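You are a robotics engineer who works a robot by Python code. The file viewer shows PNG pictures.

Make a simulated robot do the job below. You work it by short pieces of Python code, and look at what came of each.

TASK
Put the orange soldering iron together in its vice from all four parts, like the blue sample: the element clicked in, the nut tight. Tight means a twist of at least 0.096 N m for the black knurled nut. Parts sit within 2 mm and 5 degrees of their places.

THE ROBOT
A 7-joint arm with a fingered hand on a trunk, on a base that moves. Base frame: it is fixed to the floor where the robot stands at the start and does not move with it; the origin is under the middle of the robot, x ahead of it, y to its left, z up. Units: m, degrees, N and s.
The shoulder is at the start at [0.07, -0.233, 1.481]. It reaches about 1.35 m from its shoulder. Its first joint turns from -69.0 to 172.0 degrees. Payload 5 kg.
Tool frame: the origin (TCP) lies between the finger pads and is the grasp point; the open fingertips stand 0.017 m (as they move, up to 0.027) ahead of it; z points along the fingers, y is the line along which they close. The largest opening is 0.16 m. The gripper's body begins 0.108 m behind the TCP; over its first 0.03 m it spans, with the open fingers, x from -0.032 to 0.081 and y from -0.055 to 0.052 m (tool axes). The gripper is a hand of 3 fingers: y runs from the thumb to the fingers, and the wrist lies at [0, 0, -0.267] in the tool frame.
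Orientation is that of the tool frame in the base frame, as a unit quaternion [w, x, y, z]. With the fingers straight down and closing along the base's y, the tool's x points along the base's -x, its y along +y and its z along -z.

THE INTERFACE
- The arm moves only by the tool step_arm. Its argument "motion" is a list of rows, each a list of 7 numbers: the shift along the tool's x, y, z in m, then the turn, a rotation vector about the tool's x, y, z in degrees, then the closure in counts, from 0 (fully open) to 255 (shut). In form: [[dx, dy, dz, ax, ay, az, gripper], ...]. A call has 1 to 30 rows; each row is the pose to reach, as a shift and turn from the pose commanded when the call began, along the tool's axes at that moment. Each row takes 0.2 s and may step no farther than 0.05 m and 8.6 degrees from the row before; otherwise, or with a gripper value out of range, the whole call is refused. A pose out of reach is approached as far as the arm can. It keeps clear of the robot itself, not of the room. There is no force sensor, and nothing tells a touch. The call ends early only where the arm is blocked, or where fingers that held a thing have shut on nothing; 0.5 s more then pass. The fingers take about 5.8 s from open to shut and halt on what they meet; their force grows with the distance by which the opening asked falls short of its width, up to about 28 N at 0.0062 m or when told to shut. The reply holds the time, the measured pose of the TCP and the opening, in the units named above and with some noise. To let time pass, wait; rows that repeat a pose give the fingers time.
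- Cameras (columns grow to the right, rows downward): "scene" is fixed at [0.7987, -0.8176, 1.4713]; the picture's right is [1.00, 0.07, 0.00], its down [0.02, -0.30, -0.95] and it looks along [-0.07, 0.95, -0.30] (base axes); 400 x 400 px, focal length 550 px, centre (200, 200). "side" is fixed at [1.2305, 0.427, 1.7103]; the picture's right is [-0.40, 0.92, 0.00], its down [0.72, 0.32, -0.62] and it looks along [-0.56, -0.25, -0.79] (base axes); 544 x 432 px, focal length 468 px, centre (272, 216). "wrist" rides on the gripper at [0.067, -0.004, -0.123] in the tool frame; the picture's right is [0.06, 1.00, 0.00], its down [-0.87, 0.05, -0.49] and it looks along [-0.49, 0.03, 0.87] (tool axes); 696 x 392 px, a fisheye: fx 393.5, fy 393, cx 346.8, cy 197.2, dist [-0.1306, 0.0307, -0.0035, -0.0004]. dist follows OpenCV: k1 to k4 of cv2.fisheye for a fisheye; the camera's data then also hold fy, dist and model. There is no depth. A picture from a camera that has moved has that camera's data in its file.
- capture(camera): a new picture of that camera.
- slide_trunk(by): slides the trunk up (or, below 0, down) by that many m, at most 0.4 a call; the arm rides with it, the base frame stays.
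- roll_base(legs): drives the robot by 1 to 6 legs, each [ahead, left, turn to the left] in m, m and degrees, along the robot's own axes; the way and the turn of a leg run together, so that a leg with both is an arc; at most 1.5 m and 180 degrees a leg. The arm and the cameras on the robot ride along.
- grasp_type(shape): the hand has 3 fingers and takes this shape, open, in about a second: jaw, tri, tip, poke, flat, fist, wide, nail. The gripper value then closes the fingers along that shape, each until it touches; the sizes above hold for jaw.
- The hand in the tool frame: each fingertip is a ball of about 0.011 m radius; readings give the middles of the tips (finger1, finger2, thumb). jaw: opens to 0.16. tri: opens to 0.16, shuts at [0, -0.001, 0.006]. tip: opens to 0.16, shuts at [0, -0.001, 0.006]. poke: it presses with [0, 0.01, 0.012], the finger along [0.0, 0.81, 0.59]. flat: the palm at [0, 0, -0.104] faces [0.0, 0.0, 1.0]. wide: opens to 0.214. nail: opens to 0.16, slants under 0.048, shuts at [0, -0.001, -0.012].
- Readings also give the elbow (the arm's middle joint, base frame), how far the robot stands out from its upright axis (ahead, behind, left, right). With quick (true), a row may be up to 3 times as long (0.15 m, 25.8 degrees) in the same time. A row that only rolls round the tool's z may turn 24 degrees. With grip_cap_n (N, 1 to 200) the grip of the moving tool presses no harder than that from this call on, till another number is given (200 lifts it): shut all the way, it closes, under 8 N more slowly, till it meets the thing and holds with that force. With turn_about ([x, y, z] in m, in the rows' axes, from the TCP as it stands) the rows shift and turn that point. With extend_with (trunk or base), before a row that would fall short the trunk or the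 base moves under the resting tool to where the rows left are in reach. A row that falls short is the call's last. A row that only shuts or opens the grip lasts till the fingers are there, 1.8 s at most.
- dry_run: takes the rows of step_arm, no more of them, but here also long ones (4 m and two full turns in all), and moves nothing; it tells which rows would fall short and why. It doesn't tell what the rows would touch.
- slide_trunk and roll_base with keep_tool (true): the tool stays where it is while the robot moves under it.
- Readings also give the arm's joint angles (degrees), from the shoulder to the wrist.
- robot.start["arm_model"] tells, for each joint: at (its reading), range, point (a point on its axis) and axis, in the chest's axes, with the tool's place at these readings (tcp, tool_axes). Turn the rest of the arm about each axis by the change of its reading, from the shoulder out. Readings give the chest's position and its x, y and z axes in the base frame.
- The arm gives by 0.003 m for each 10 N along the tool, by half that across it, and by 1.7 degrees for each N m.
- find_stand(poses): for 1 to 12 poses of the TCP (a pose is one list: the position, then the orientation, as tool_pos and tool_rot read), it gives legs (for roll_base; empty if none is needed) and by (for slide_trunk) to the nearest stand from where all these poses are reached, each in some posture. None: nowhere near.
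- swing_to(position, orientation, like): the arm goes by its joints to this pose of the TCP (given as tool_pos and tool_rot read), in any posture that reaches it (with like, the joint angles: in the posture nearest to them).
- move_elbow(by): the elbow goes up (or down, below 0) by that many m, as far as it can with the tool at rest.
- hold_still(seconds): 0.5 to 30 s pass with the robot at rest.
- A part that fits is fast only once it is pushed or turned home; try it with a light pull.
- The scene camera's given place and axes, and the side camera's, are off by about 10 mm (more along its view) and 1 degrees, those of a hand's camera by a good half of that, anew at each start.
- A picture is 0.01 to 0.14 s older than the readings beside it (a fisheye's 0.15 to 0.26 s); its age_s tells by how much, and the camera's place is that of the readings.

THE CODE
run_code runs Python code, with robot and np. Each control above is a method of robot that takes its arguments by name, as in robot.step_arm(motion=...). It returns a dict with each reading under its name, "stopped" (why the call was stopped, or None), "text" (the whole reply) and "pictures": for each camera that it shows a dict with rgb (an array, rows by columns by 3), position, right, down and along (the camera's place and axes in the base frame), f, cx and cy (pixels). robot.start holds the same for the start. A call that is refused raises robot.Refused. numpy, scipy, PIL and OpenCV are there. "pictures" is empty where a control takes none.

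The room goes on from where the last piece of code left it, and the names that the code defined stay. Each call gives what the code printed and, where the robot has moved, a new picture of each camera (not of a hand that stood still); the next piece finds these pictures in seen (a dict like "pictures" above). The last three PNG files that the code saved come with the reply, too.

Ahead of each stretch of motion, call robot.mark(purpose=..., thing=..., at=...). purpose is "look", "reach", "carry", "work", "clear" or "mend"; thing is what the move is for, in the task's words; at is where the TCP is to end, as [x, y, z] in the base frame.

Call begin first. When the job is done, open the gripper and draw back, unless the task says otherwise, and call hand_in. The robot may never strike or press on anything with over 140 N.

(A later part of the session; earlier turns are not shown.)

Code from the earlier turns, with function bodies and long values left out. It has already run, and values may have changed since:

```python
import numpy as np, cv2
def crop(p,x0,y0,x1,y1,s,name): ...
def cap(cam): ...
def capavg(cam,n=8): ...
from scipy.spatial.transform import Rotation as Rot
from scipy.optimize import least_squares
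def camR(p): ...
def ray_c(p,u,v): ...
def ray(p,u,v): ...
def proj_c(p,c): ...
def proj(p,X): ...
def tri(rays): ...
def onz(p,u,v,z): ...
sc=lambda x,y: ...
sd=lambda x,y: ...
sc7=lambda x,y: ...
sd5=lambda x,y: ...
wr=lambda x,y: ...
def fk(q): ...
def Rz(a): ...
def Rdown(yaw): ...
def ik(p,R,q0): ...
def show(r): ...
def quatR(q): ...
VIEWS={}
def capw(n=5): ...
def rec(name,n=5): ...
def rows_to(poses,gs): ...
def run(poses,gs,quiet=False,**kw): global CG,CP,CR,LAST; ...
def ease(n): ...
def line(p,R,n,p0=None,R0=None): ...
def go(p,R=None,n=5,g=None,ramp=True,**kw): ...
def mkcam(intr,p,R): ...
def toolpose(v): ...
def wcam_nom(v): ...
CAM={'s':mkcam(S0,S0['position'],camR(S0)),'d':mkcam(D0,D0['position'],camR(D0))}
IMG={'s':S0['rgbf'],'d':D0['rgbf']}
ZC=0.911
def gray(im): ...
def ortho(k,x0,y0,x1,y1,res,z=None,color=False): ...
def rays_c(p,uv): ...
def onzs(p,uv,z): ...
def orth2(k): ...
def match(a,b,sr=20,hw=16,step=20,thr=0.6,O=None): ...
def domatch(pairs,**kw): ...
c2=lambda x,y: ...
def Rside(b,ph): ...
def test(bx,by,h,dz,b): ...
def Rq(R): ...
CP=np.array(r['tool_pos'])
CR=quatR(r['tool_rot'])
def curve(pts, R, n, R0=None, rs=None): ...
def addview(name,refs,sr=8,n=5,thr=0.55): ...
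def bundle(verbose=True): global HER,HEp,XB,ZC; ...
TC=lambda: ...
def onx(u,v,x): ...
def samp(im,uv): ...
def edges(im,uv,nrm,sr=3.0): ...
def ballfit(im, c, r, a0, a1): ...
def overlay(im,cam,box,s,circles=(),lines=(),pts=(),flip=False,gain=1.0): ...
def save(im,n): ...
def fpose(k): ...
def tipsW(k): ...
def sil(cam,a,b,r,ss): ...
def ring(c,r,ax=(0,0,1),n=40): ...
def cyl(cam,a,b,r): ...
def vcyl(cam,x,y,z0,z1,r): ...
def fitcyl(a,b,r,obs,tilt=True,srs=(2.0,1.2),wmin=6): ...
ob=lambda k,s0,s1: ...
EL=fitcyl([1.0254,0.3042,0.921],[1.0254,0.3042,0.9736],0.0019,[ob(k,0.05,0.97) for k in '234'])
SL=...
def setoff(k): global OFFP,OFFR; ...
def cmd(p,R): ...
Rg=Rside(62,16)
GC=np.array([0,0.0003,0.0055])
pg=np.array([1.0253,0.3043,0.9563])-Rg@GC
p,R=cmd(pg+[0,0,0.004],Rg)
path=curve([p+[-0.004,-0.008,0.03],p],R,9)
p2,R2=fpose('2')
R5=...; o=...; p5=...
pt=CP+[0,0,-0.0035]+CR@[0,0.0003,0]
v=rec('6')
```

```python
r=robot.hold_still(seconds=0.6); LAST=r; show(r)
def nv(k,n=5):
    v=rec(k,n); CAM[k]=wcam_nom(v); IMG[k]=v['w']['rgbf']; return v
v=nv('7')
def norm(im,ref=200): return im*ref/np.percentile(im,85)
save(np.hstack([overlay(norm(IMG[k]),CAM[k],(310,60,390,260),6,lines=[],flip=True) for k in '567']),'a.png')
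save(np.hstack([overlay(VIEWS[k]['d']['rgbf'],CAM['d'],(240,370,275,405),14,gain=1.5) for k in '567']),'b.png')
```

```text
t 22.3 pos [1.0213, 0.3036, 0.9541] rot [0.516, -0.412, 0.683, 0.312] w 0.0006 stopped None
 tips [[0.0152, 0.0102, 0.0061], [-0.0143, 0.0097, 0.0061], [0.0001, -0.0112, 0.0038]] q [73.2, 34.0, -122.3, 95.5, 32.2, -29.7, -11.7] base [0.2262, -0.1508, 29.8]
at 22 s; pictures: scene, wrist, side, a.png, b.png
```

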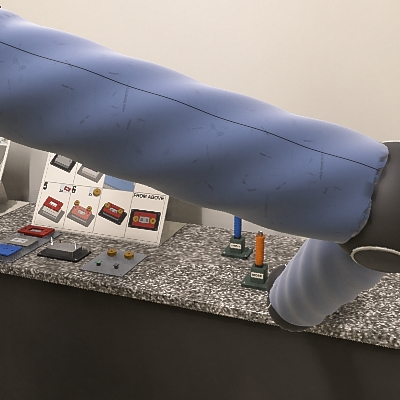

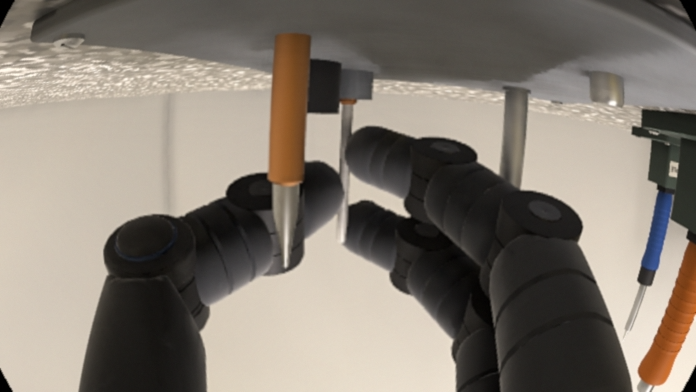

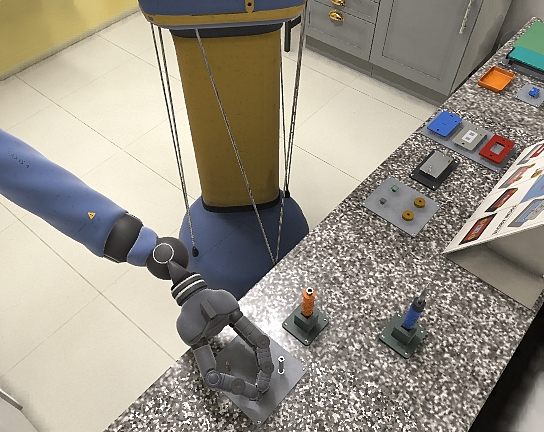

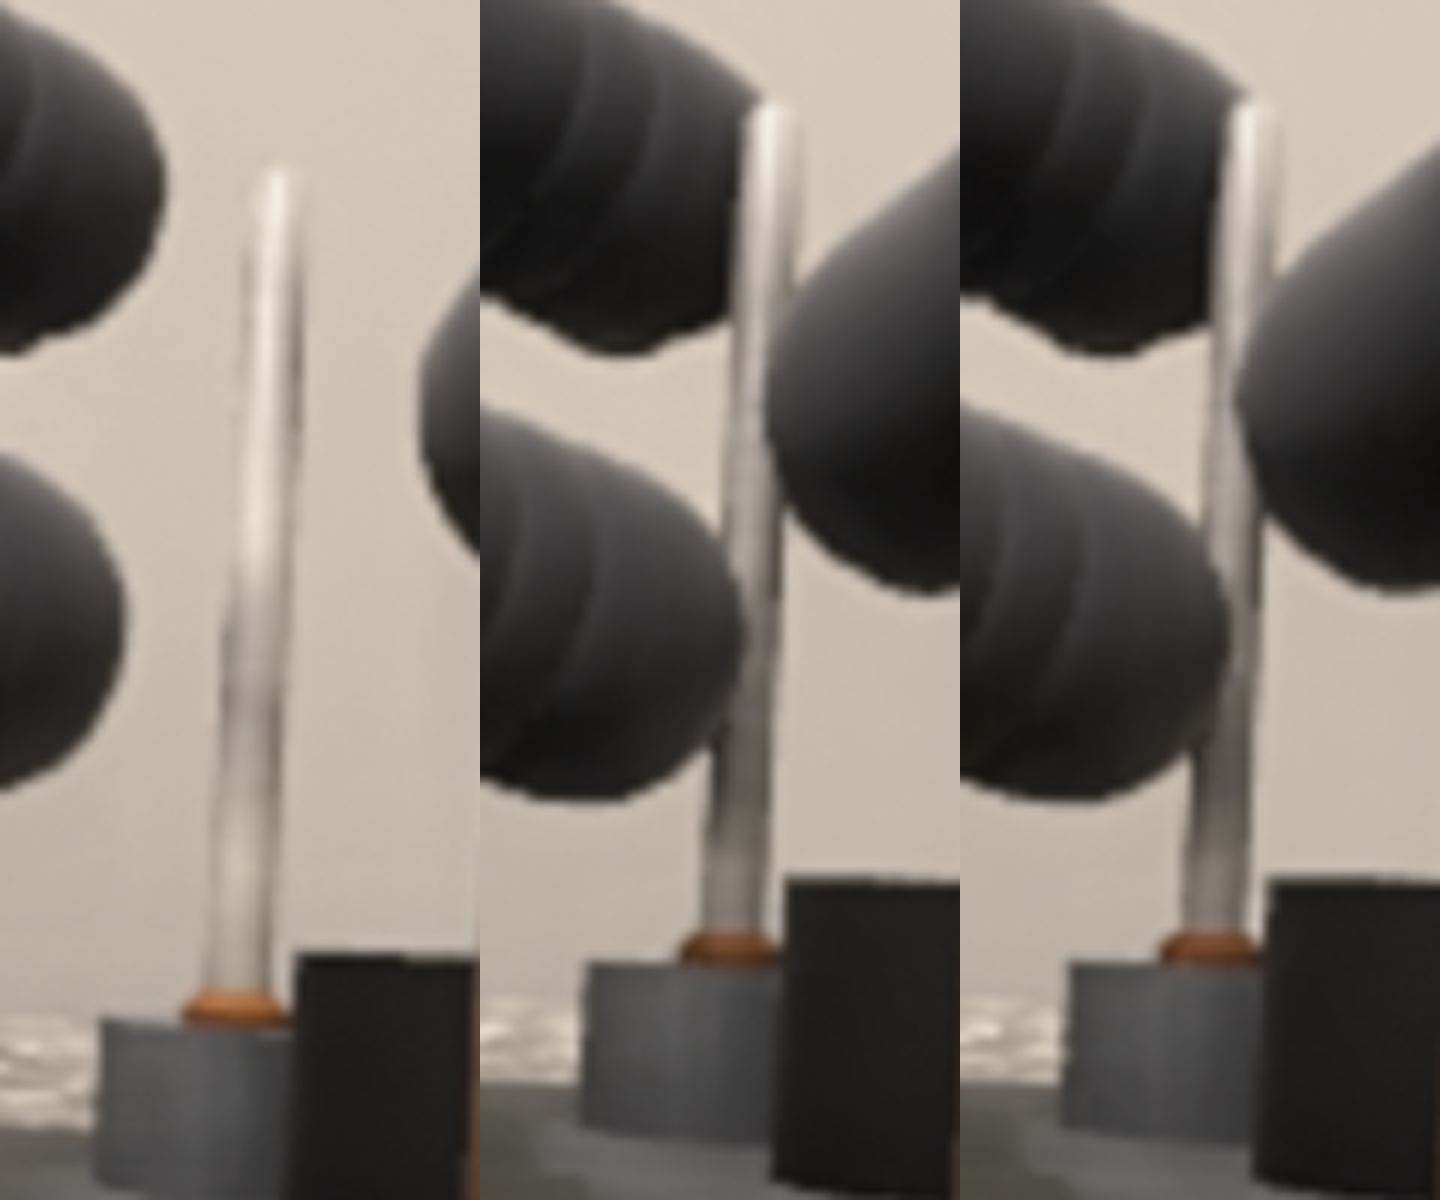

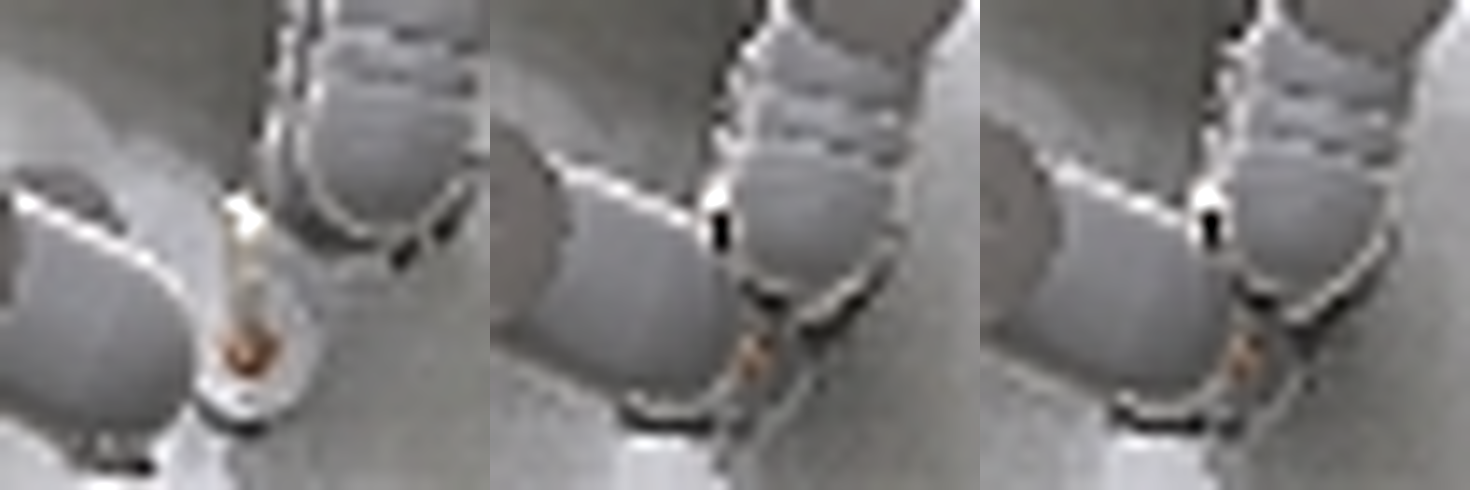

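```python
robot.mark(purpose='carry',thing='element',at=[float(x) for x in CP+[0,0,0.006]])
pt=CP+[0,0,0.006]
r=run(line(pt,CR,3),[255]*3)
v=nv('8')
save(np.hstack([overlay(norm(IMG[k]),CAM[k],(310,50,390,260),6,lines=[],flip=True) for k in '678']),'a.png')
save(np.hstack([overlay(VIEWS[k]['d']['rgbf'],CAM['d'],(240,370,275,405),14,gain=1.5) for k in '578']),'b.png')
```

```text
t 23.4 pos [1.0217, 0.3035, 0.9598] rot [0.515, -0.413, 0.683, 0.313] w 0.0001 stopped None
 tips [[0.015, 0.009, 0.0056], [-0.015, 0.0047, 0.0049], [0.0002, -0.0079, 0.0031]] q [73.5, 34.2, -122.1, 96.0, 31.9, -29.9, -11.7] base [0.2262, -0.1508, 29.8]
 err mm [ 0.2206 -0.1608 -0.4142] deg [-0.0414  0.0986  0.1691]
at 23 s; pictures: scene, wrist, side, a.png, b.png
```

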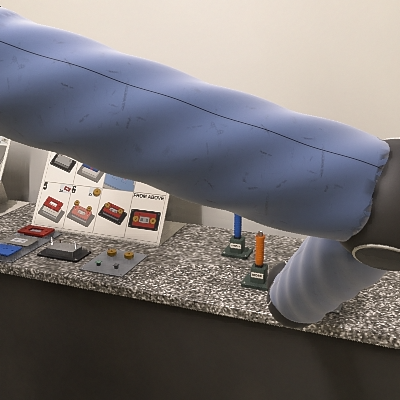

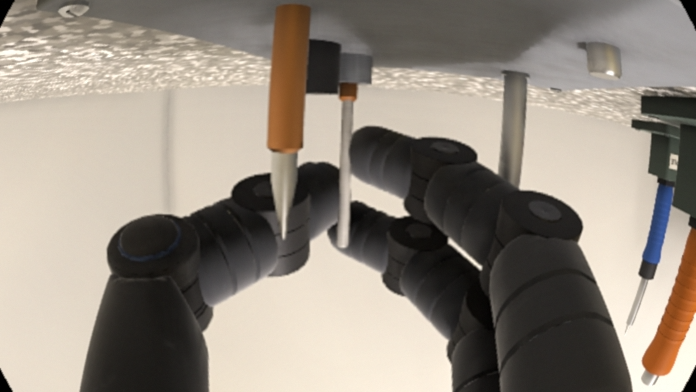

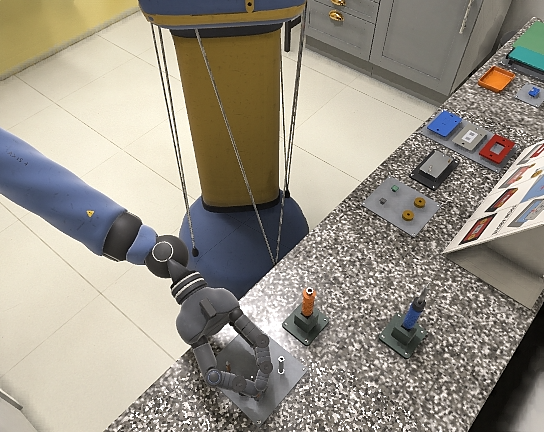

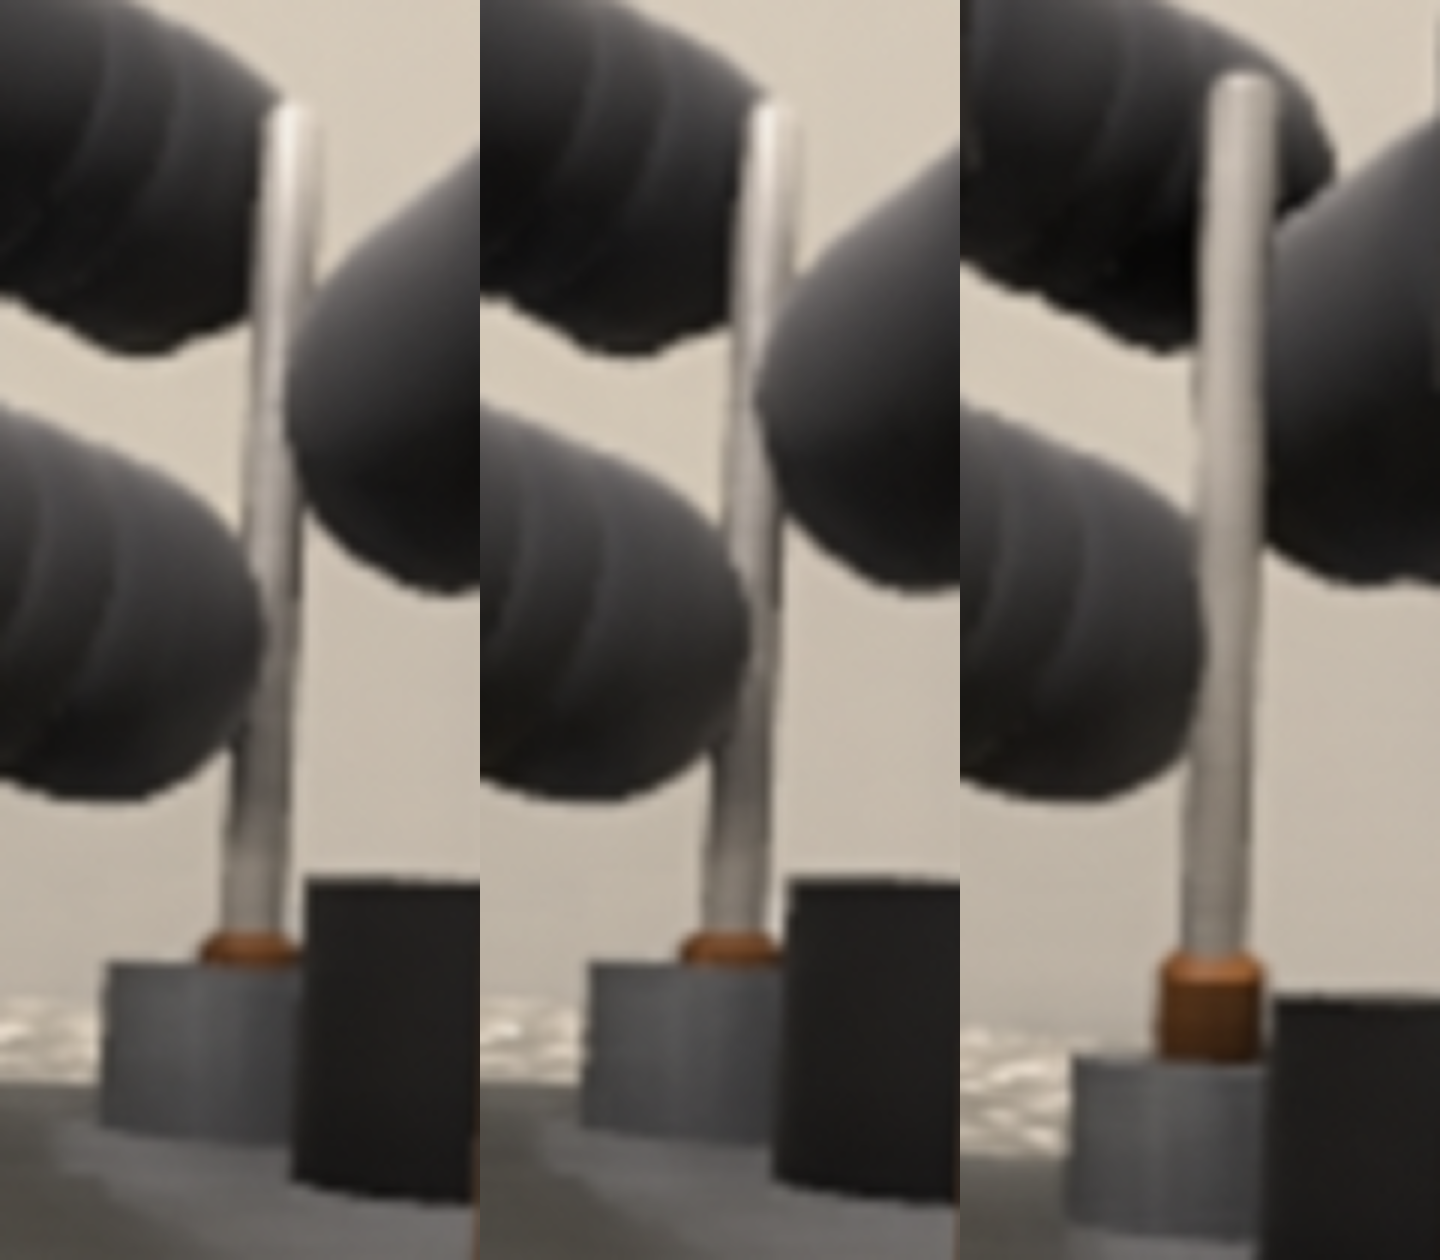

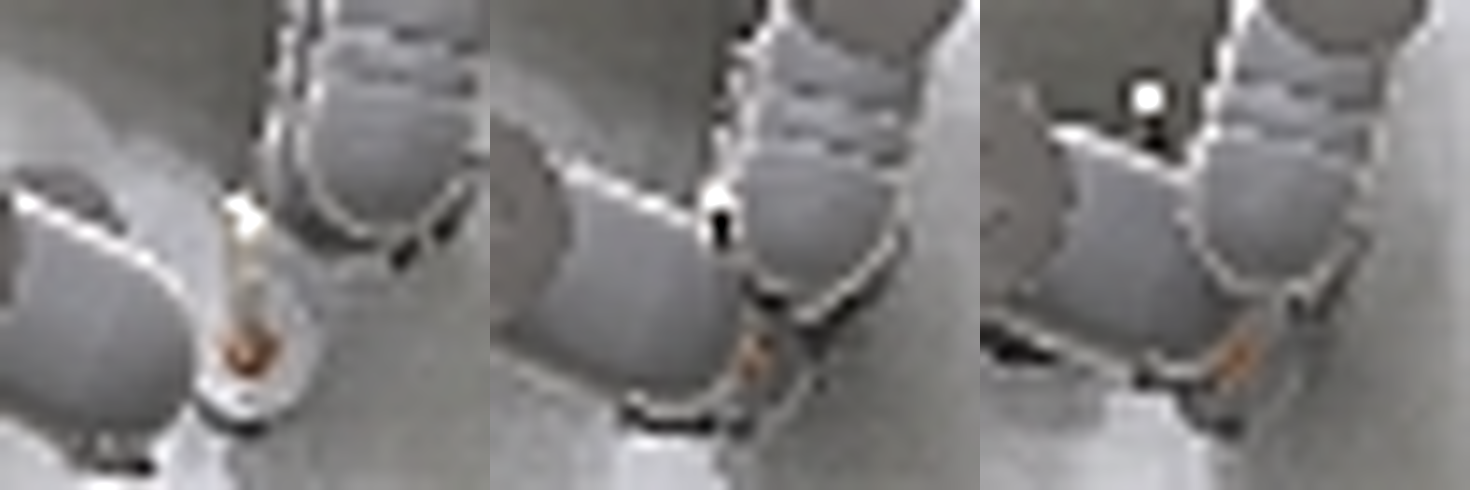

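```python
robot.mark(purpose='mend',thing='element',at=[float(x) for x in CP])
r=run([(CP,CR)]*2,[232]*2)
v=nv('9')
save(np.hstack([overlay(norm(IMG[k]),CAM[k],(310,50,390,260),6,lines=[],flip=True) for k in '589']),'a.png')
save(np.hstack([overlay(VIEWS[k]['d']['rgbf'],CAM['d'],(240,370,275,405),14,gain=1.5) for k in '589']),'b.png')
```

```text
t 24.7 pos [1.0208, 0.3033, 0.9598] rot [0.515, -0.413, 0.683, 0.311] w 0.0146 stopped None
 tips [[0.0145, 0.0179, 0.006], [-0.0154, 0.0174, 0.0068], [0.0001, -0.0193, 0.0037]] q [73.5, 34.2, -122.1, 96.0, 31.9, -29.9, -11.8] base [0.2263, -0.1508, 29.8]
 err mm [-0.6794 -0.3608 -0.4142] deg [-0.198   0.0042  0.0509]
at 25 s; pictures: scene, wrist, side, a.png, b.png
```

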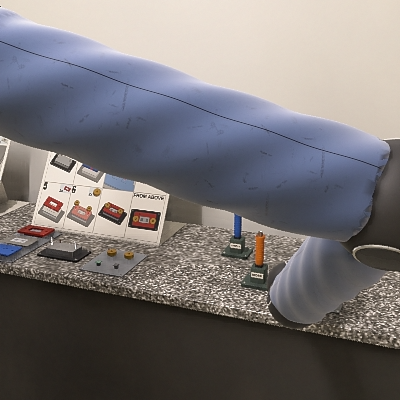

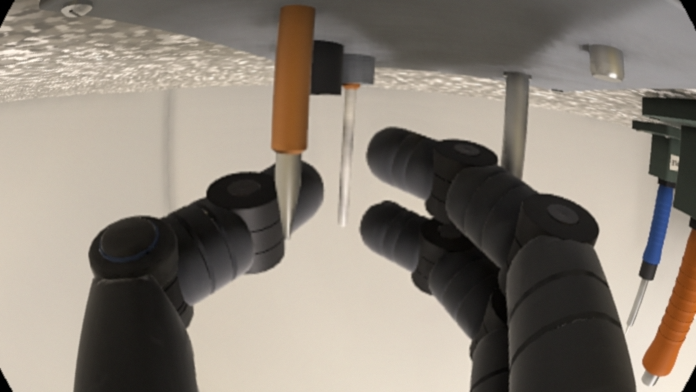

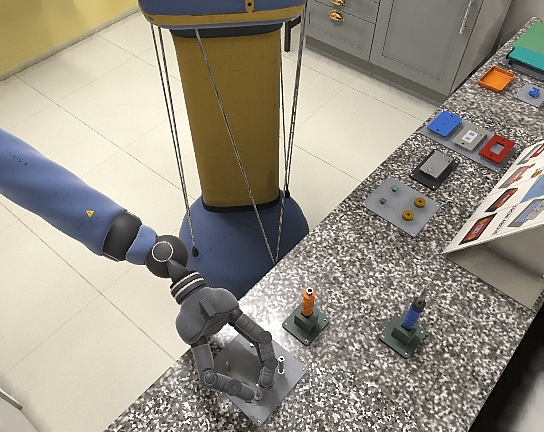

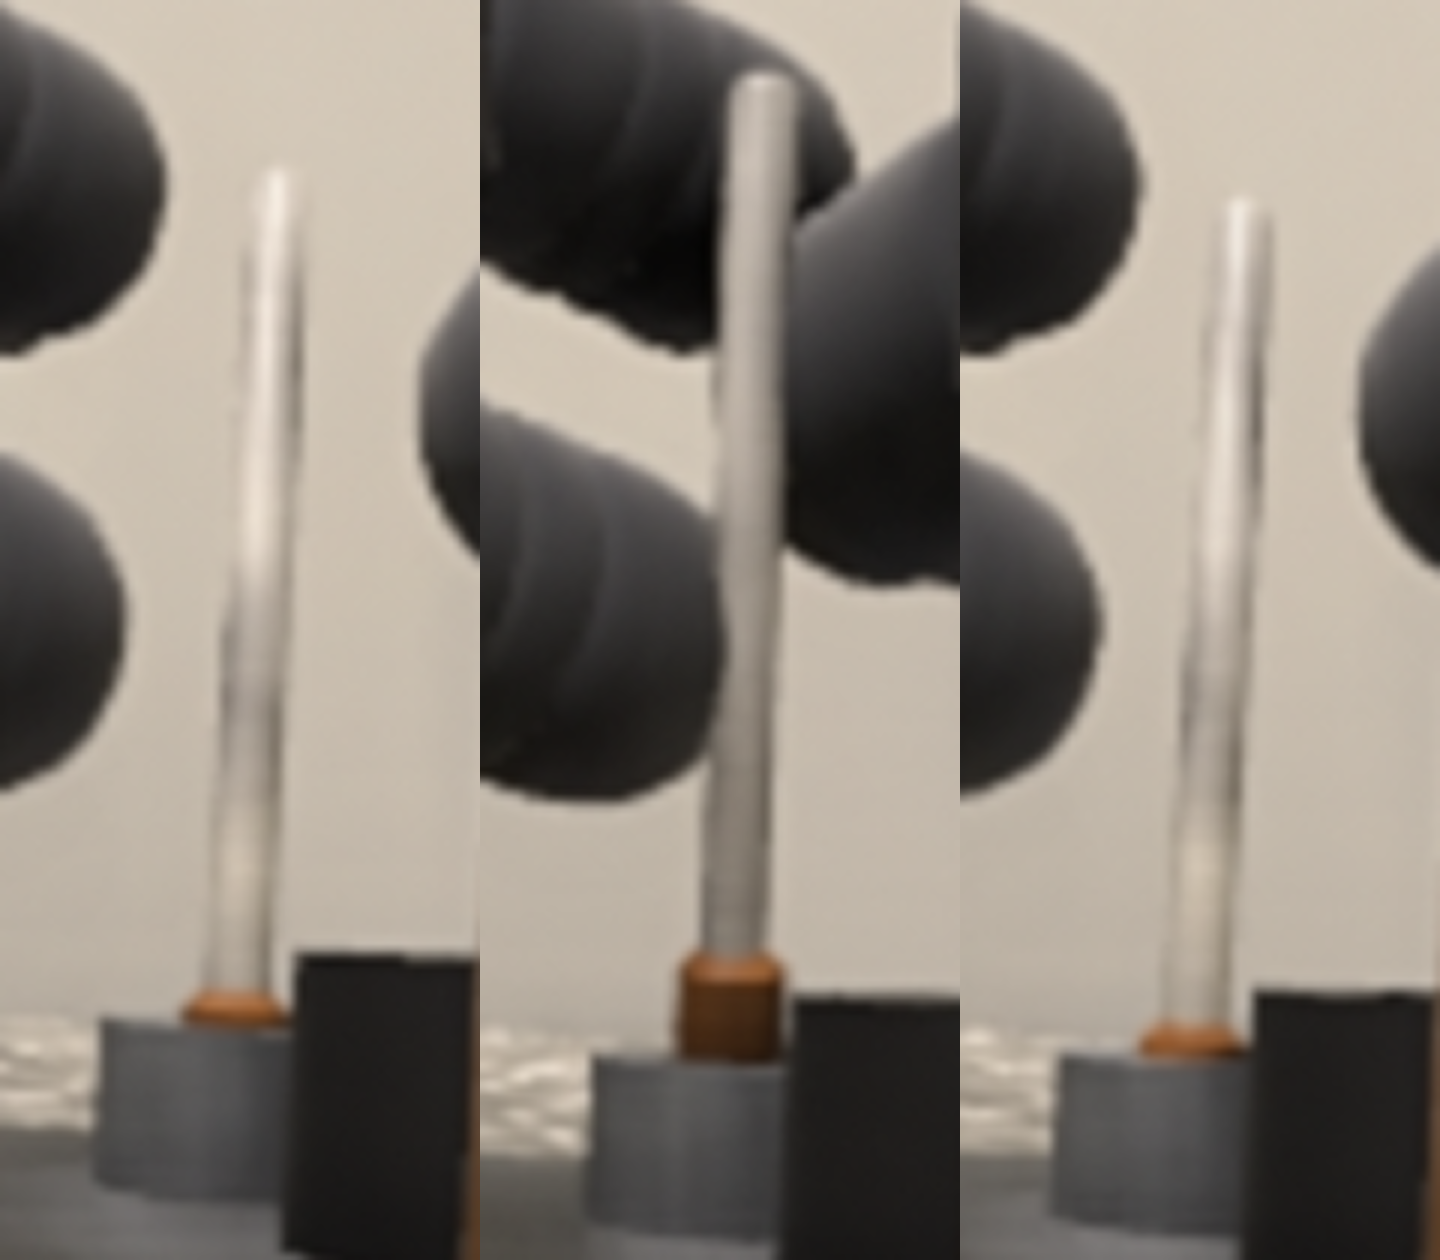

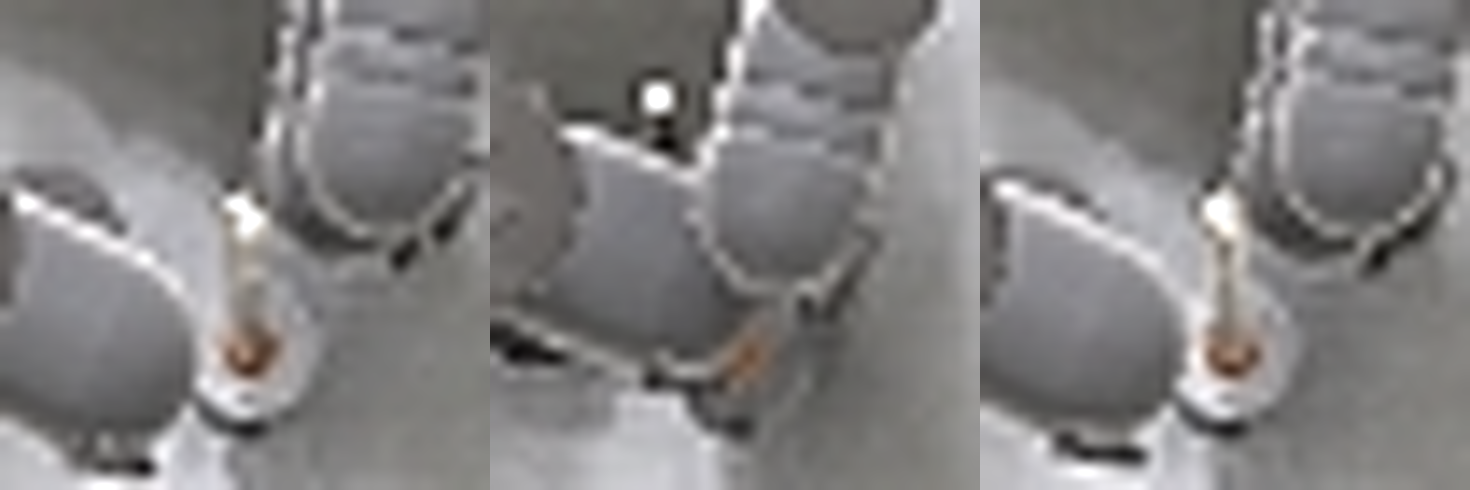

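```python
fw=np.array([np.cos(np.radians(62)),np.sin(np.radians(62)),0])
pt=CP+[0,0,-0.0055]-0.0017*fw-CR@[0,0.0003,0]
robot.mark(purpose='mend',thing='element',at=[float(x) for x in pt])
r=run(line(pt,CR,2)+[(pt,CR)]*2,[232,232,255,255],grip_cap_n=2)
v=nv('10')
save(np.hstack([overlay(norm(IMG[k]),CAM[k],(310,50,390,260),6,lines=[],flip=True) for k in ['9','7','10']]),'a.png')
save(np.hstack([overlay(VIEWS[k]['d']['rgbf'],CAM['d'],(240,370,275,405),14,gain=1.2) for k in ['9','7','10']]),'b.png')
```

```text
t 26.9 pos [1.02, 0.3018, 0.9537] rot [0.515, -0.413, 0.683, 0.312] w 0.0022 stopped None
 tips [[0.0149, 0.0099, 0.0065], [-0.0147, 0.0103, 0.0061], [0.0003, -0.0132, 0.0043]] q [73.6, 34.0, -123.0, 95.7, 32.6, -29.9, -11.6] base [0.2262, -0.1508, 29.8]
 err mm [-0.9467 -0.2201 -1.0139] deg [-0.1196  0.0514  0.11  ]
at 27 s; pictures: scene, wrist, side, a.png, b.png
```

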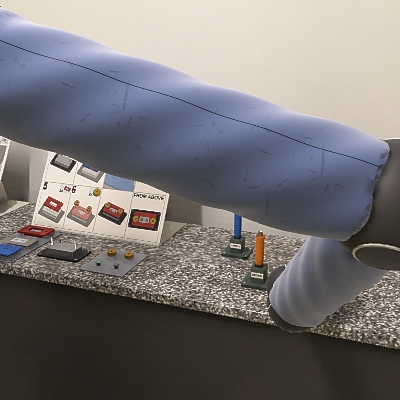

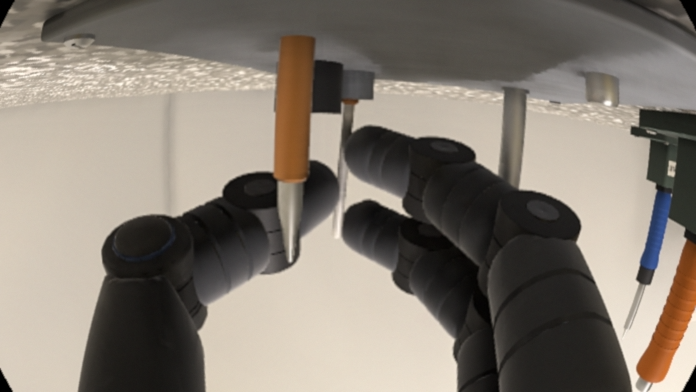

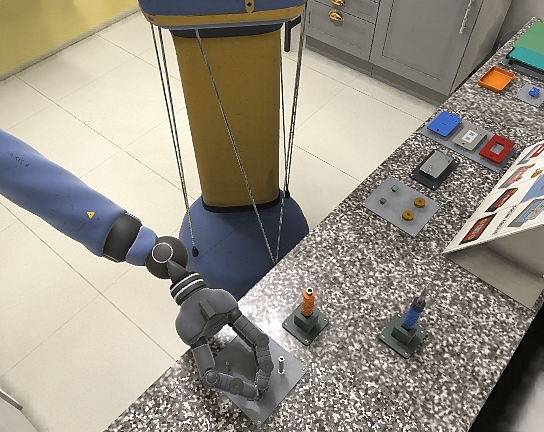

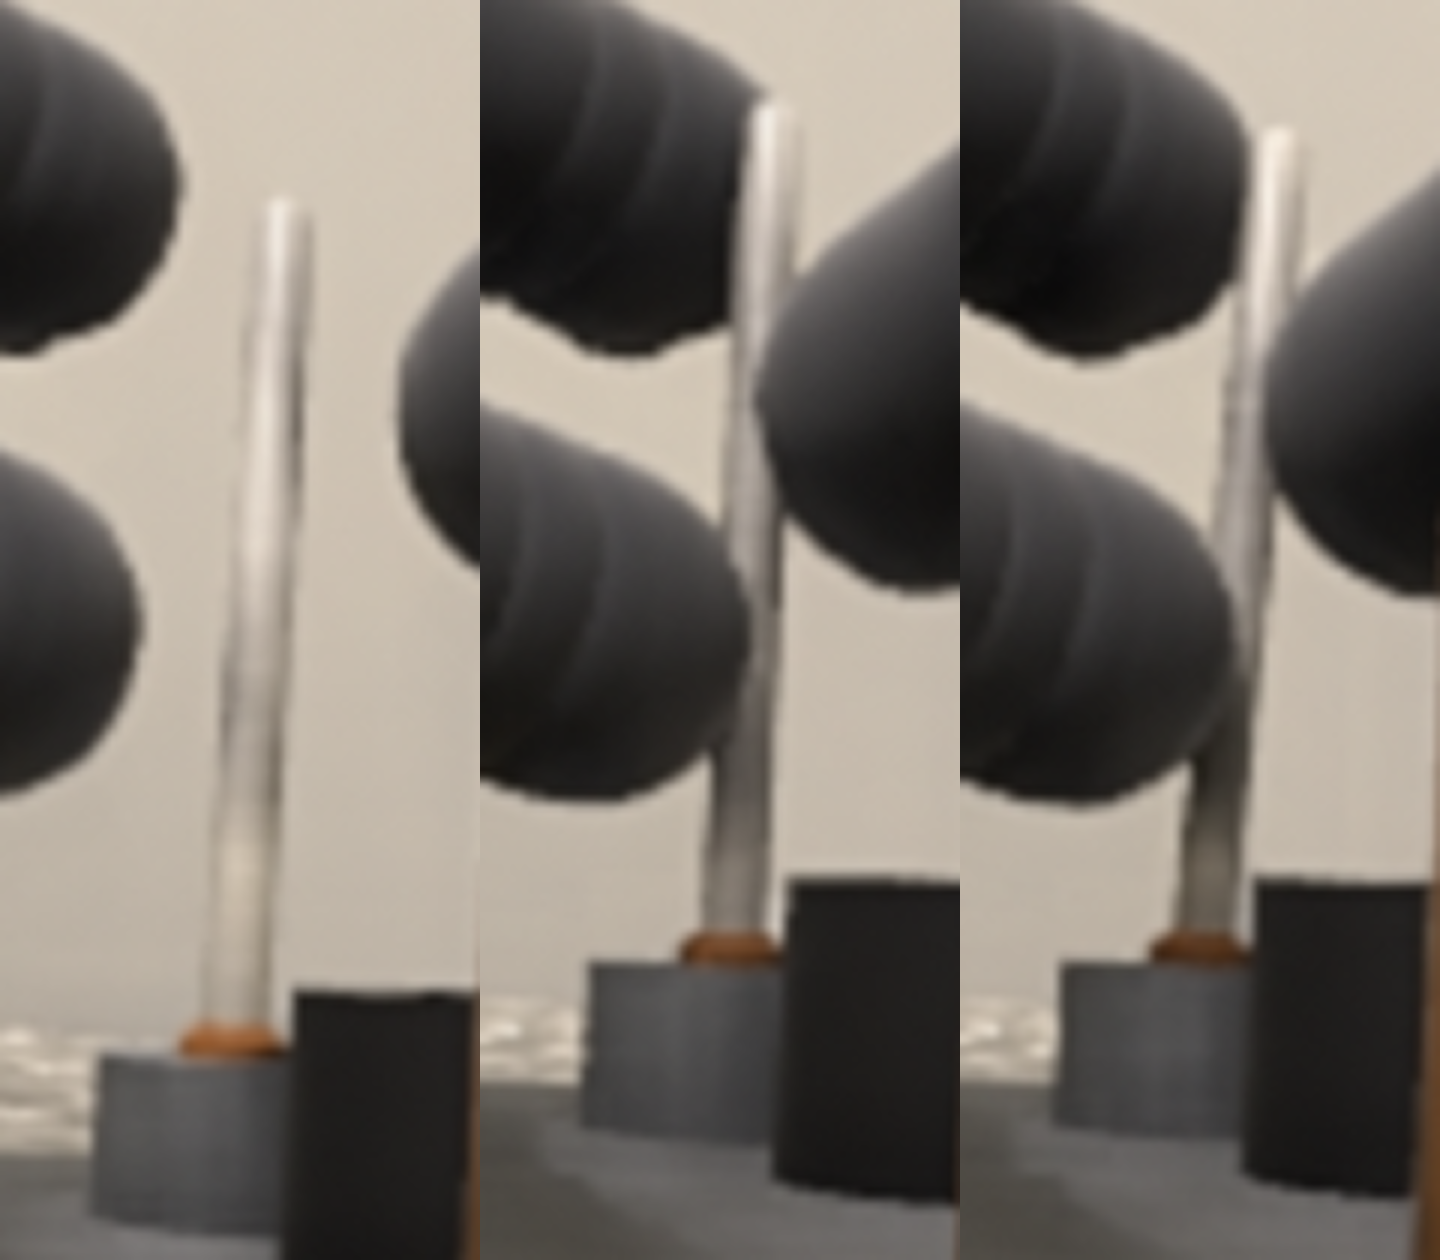

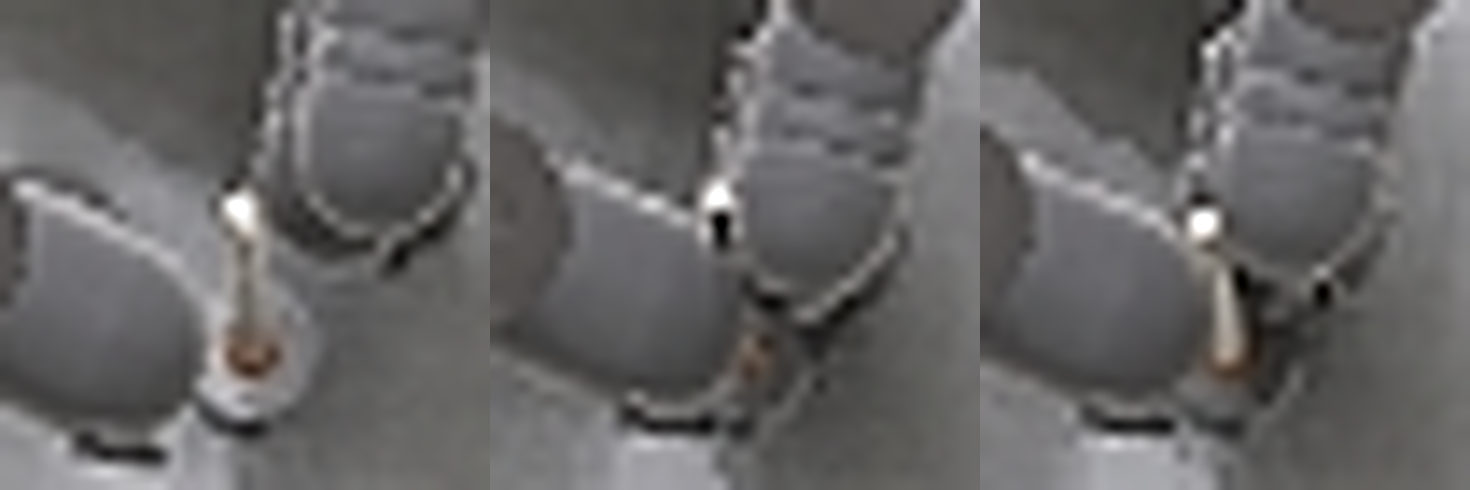

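```python
r=robot.hold_still(seconds=2.0); LAST=r; show(r)
v=nv('11')
save(np.hstack([overlay(norm(IMG[k]),CAM[k],(310,50,390,260),6,lines=[],flip=True) for k in ['7','10','11']]),'a.png')
save(np.hstack([overlay(VIEWS[k]['d']['rgbf'],CAM['d'],(240,370,275,405),14,gain=1.2) for k in ['9','10','11']]),'b.png')
```

```text
t 28.9 pos [1.02, 0.3018, 0.9537] rot [0.516, -0.413, 0.684, 0.311] w 0.0023 stopped None
 tips [[0.0152, 0.0103, 0.006], [-0.0147, 0.0103, 0.0061], [0.0003, -0.0132, 0.0043]] q [73.6, 34.0, -123.0, 95.7, 32.7, -29.9, -11.6] base [0.2263, -0.1508, 29.8]
at 29 s; pictures: scene, wrist, side, a.png, b.png
```

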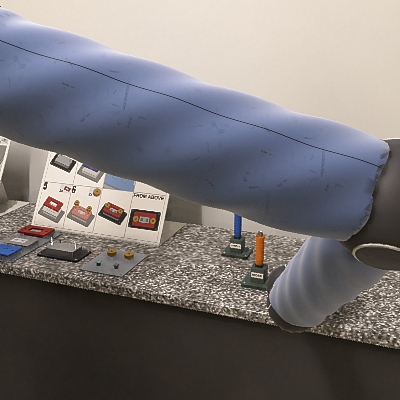

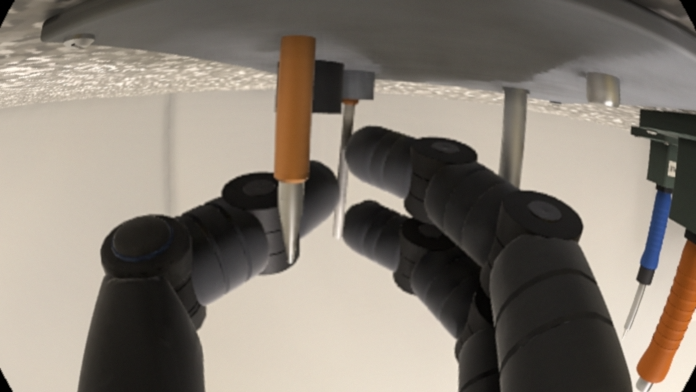

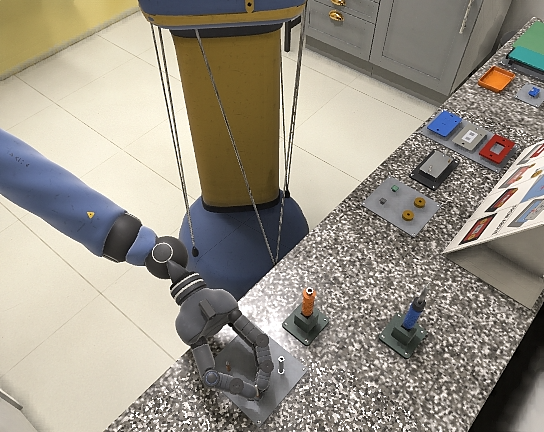

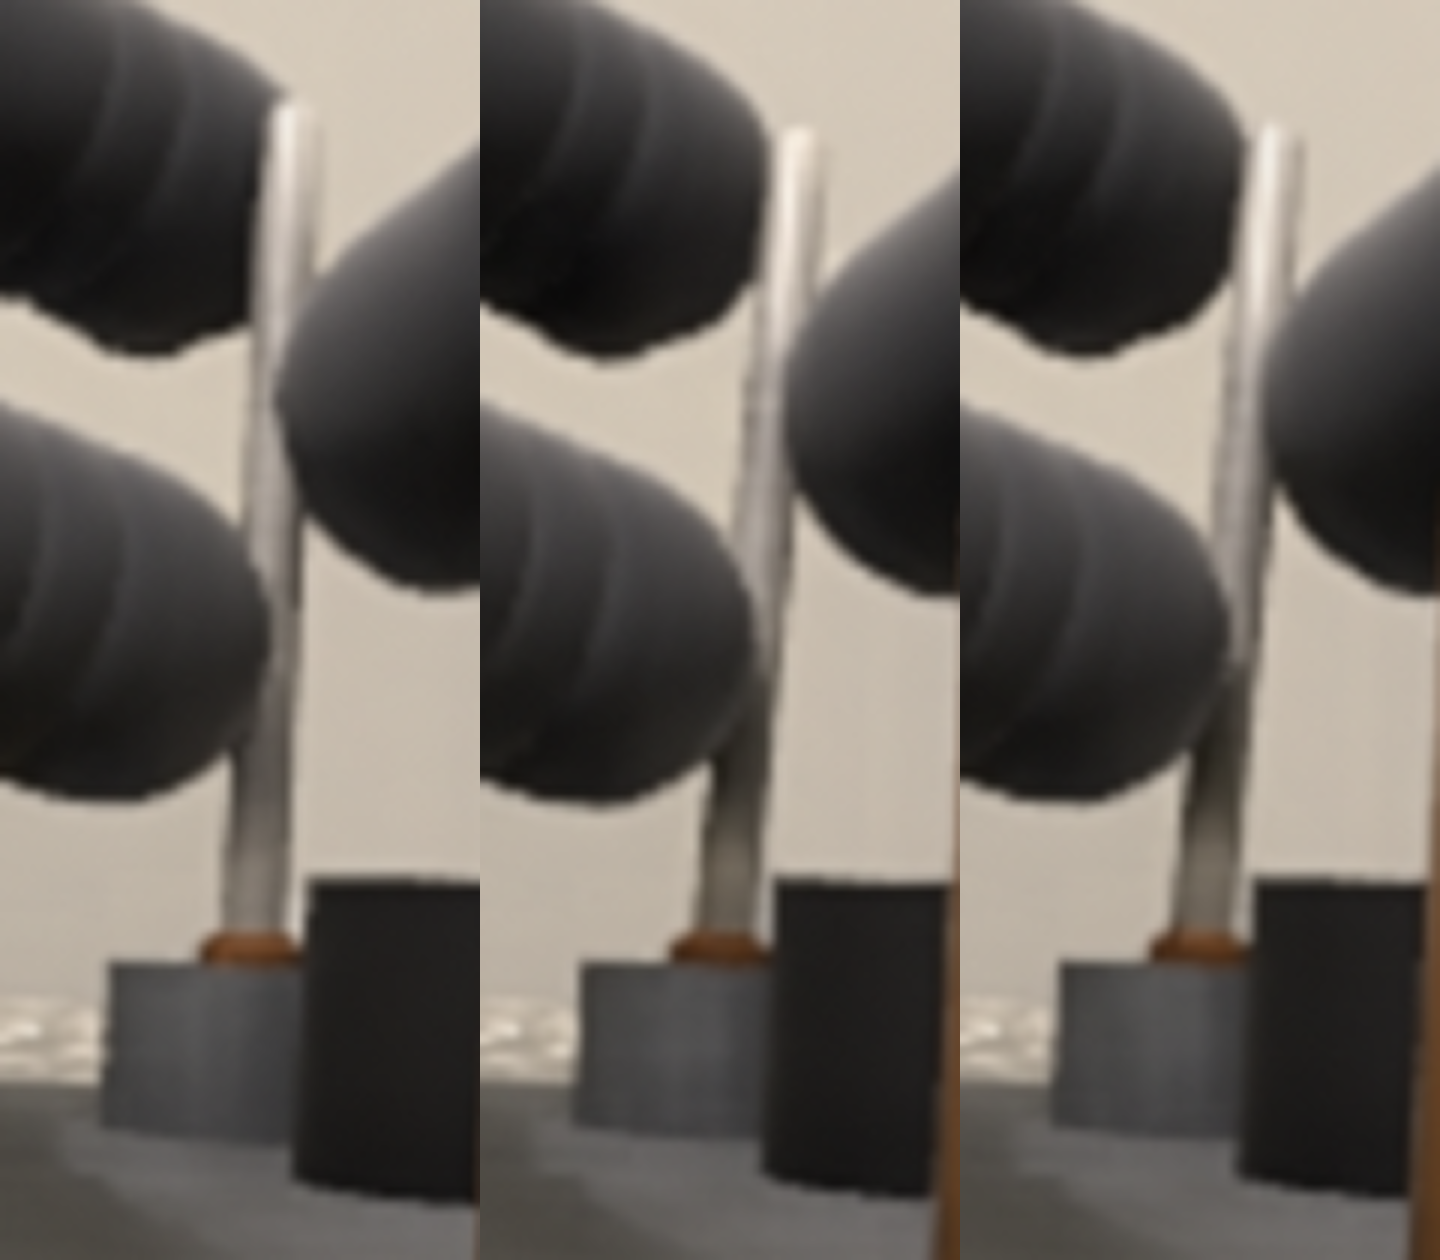

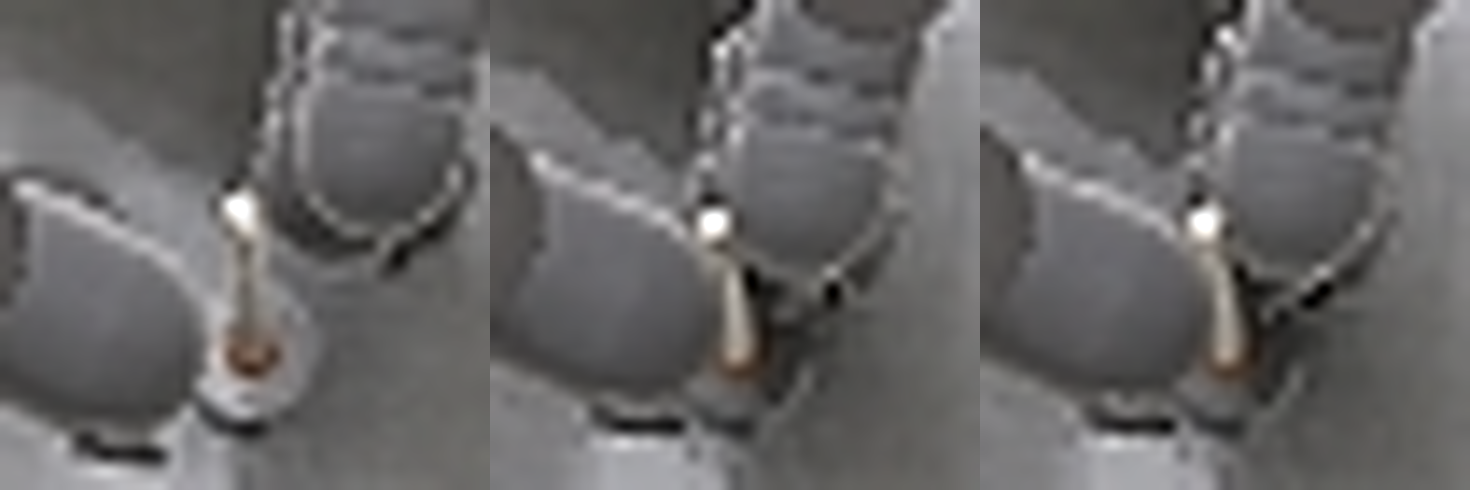

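```python
pt=CP+[0,0,0.006]
robot.mark(purpose='carry',thing='element',at=[float(x) for x in pt])
r=run(line(pt,CR,3),[255]*3)
v=nv('12')
save(np.hstack([overlay(norm(IMG[k]),CAM[k],(310,50,390,260),6,lines=[],flip=True) for k in ['10','11','12']]),'a.png')
save(np.hstack([overlay(VIEWS[k]['d']['rgbf'],CAM['d'],(240,370,275,405),14,gain=1.2) for k in ['9','11','12']]),'b.png')
```

```text
t 29.9 pos [1.0205, 0.3015, 0.9615] rot [0.516, -0.413, 0.684, 0.311] w 0.0023 stopped None
 tips [[0.0152, 0.0103, 0.006], [-0.0147, 0.0103, 0.0061], [0.0003, -0.0132, 0.0043]] q [74.0, 34.3, -122.8, 96.4, 32.2, -30.1, -11.6] base [0.2263, -0.1508, 29.8]
 err mm [-0.4467 -0.5201  0.7861] deg [-0.1863 -0.0149 -0.0321]
at 30 s; pictures: scene, wrist, side, a.png, b.png
```

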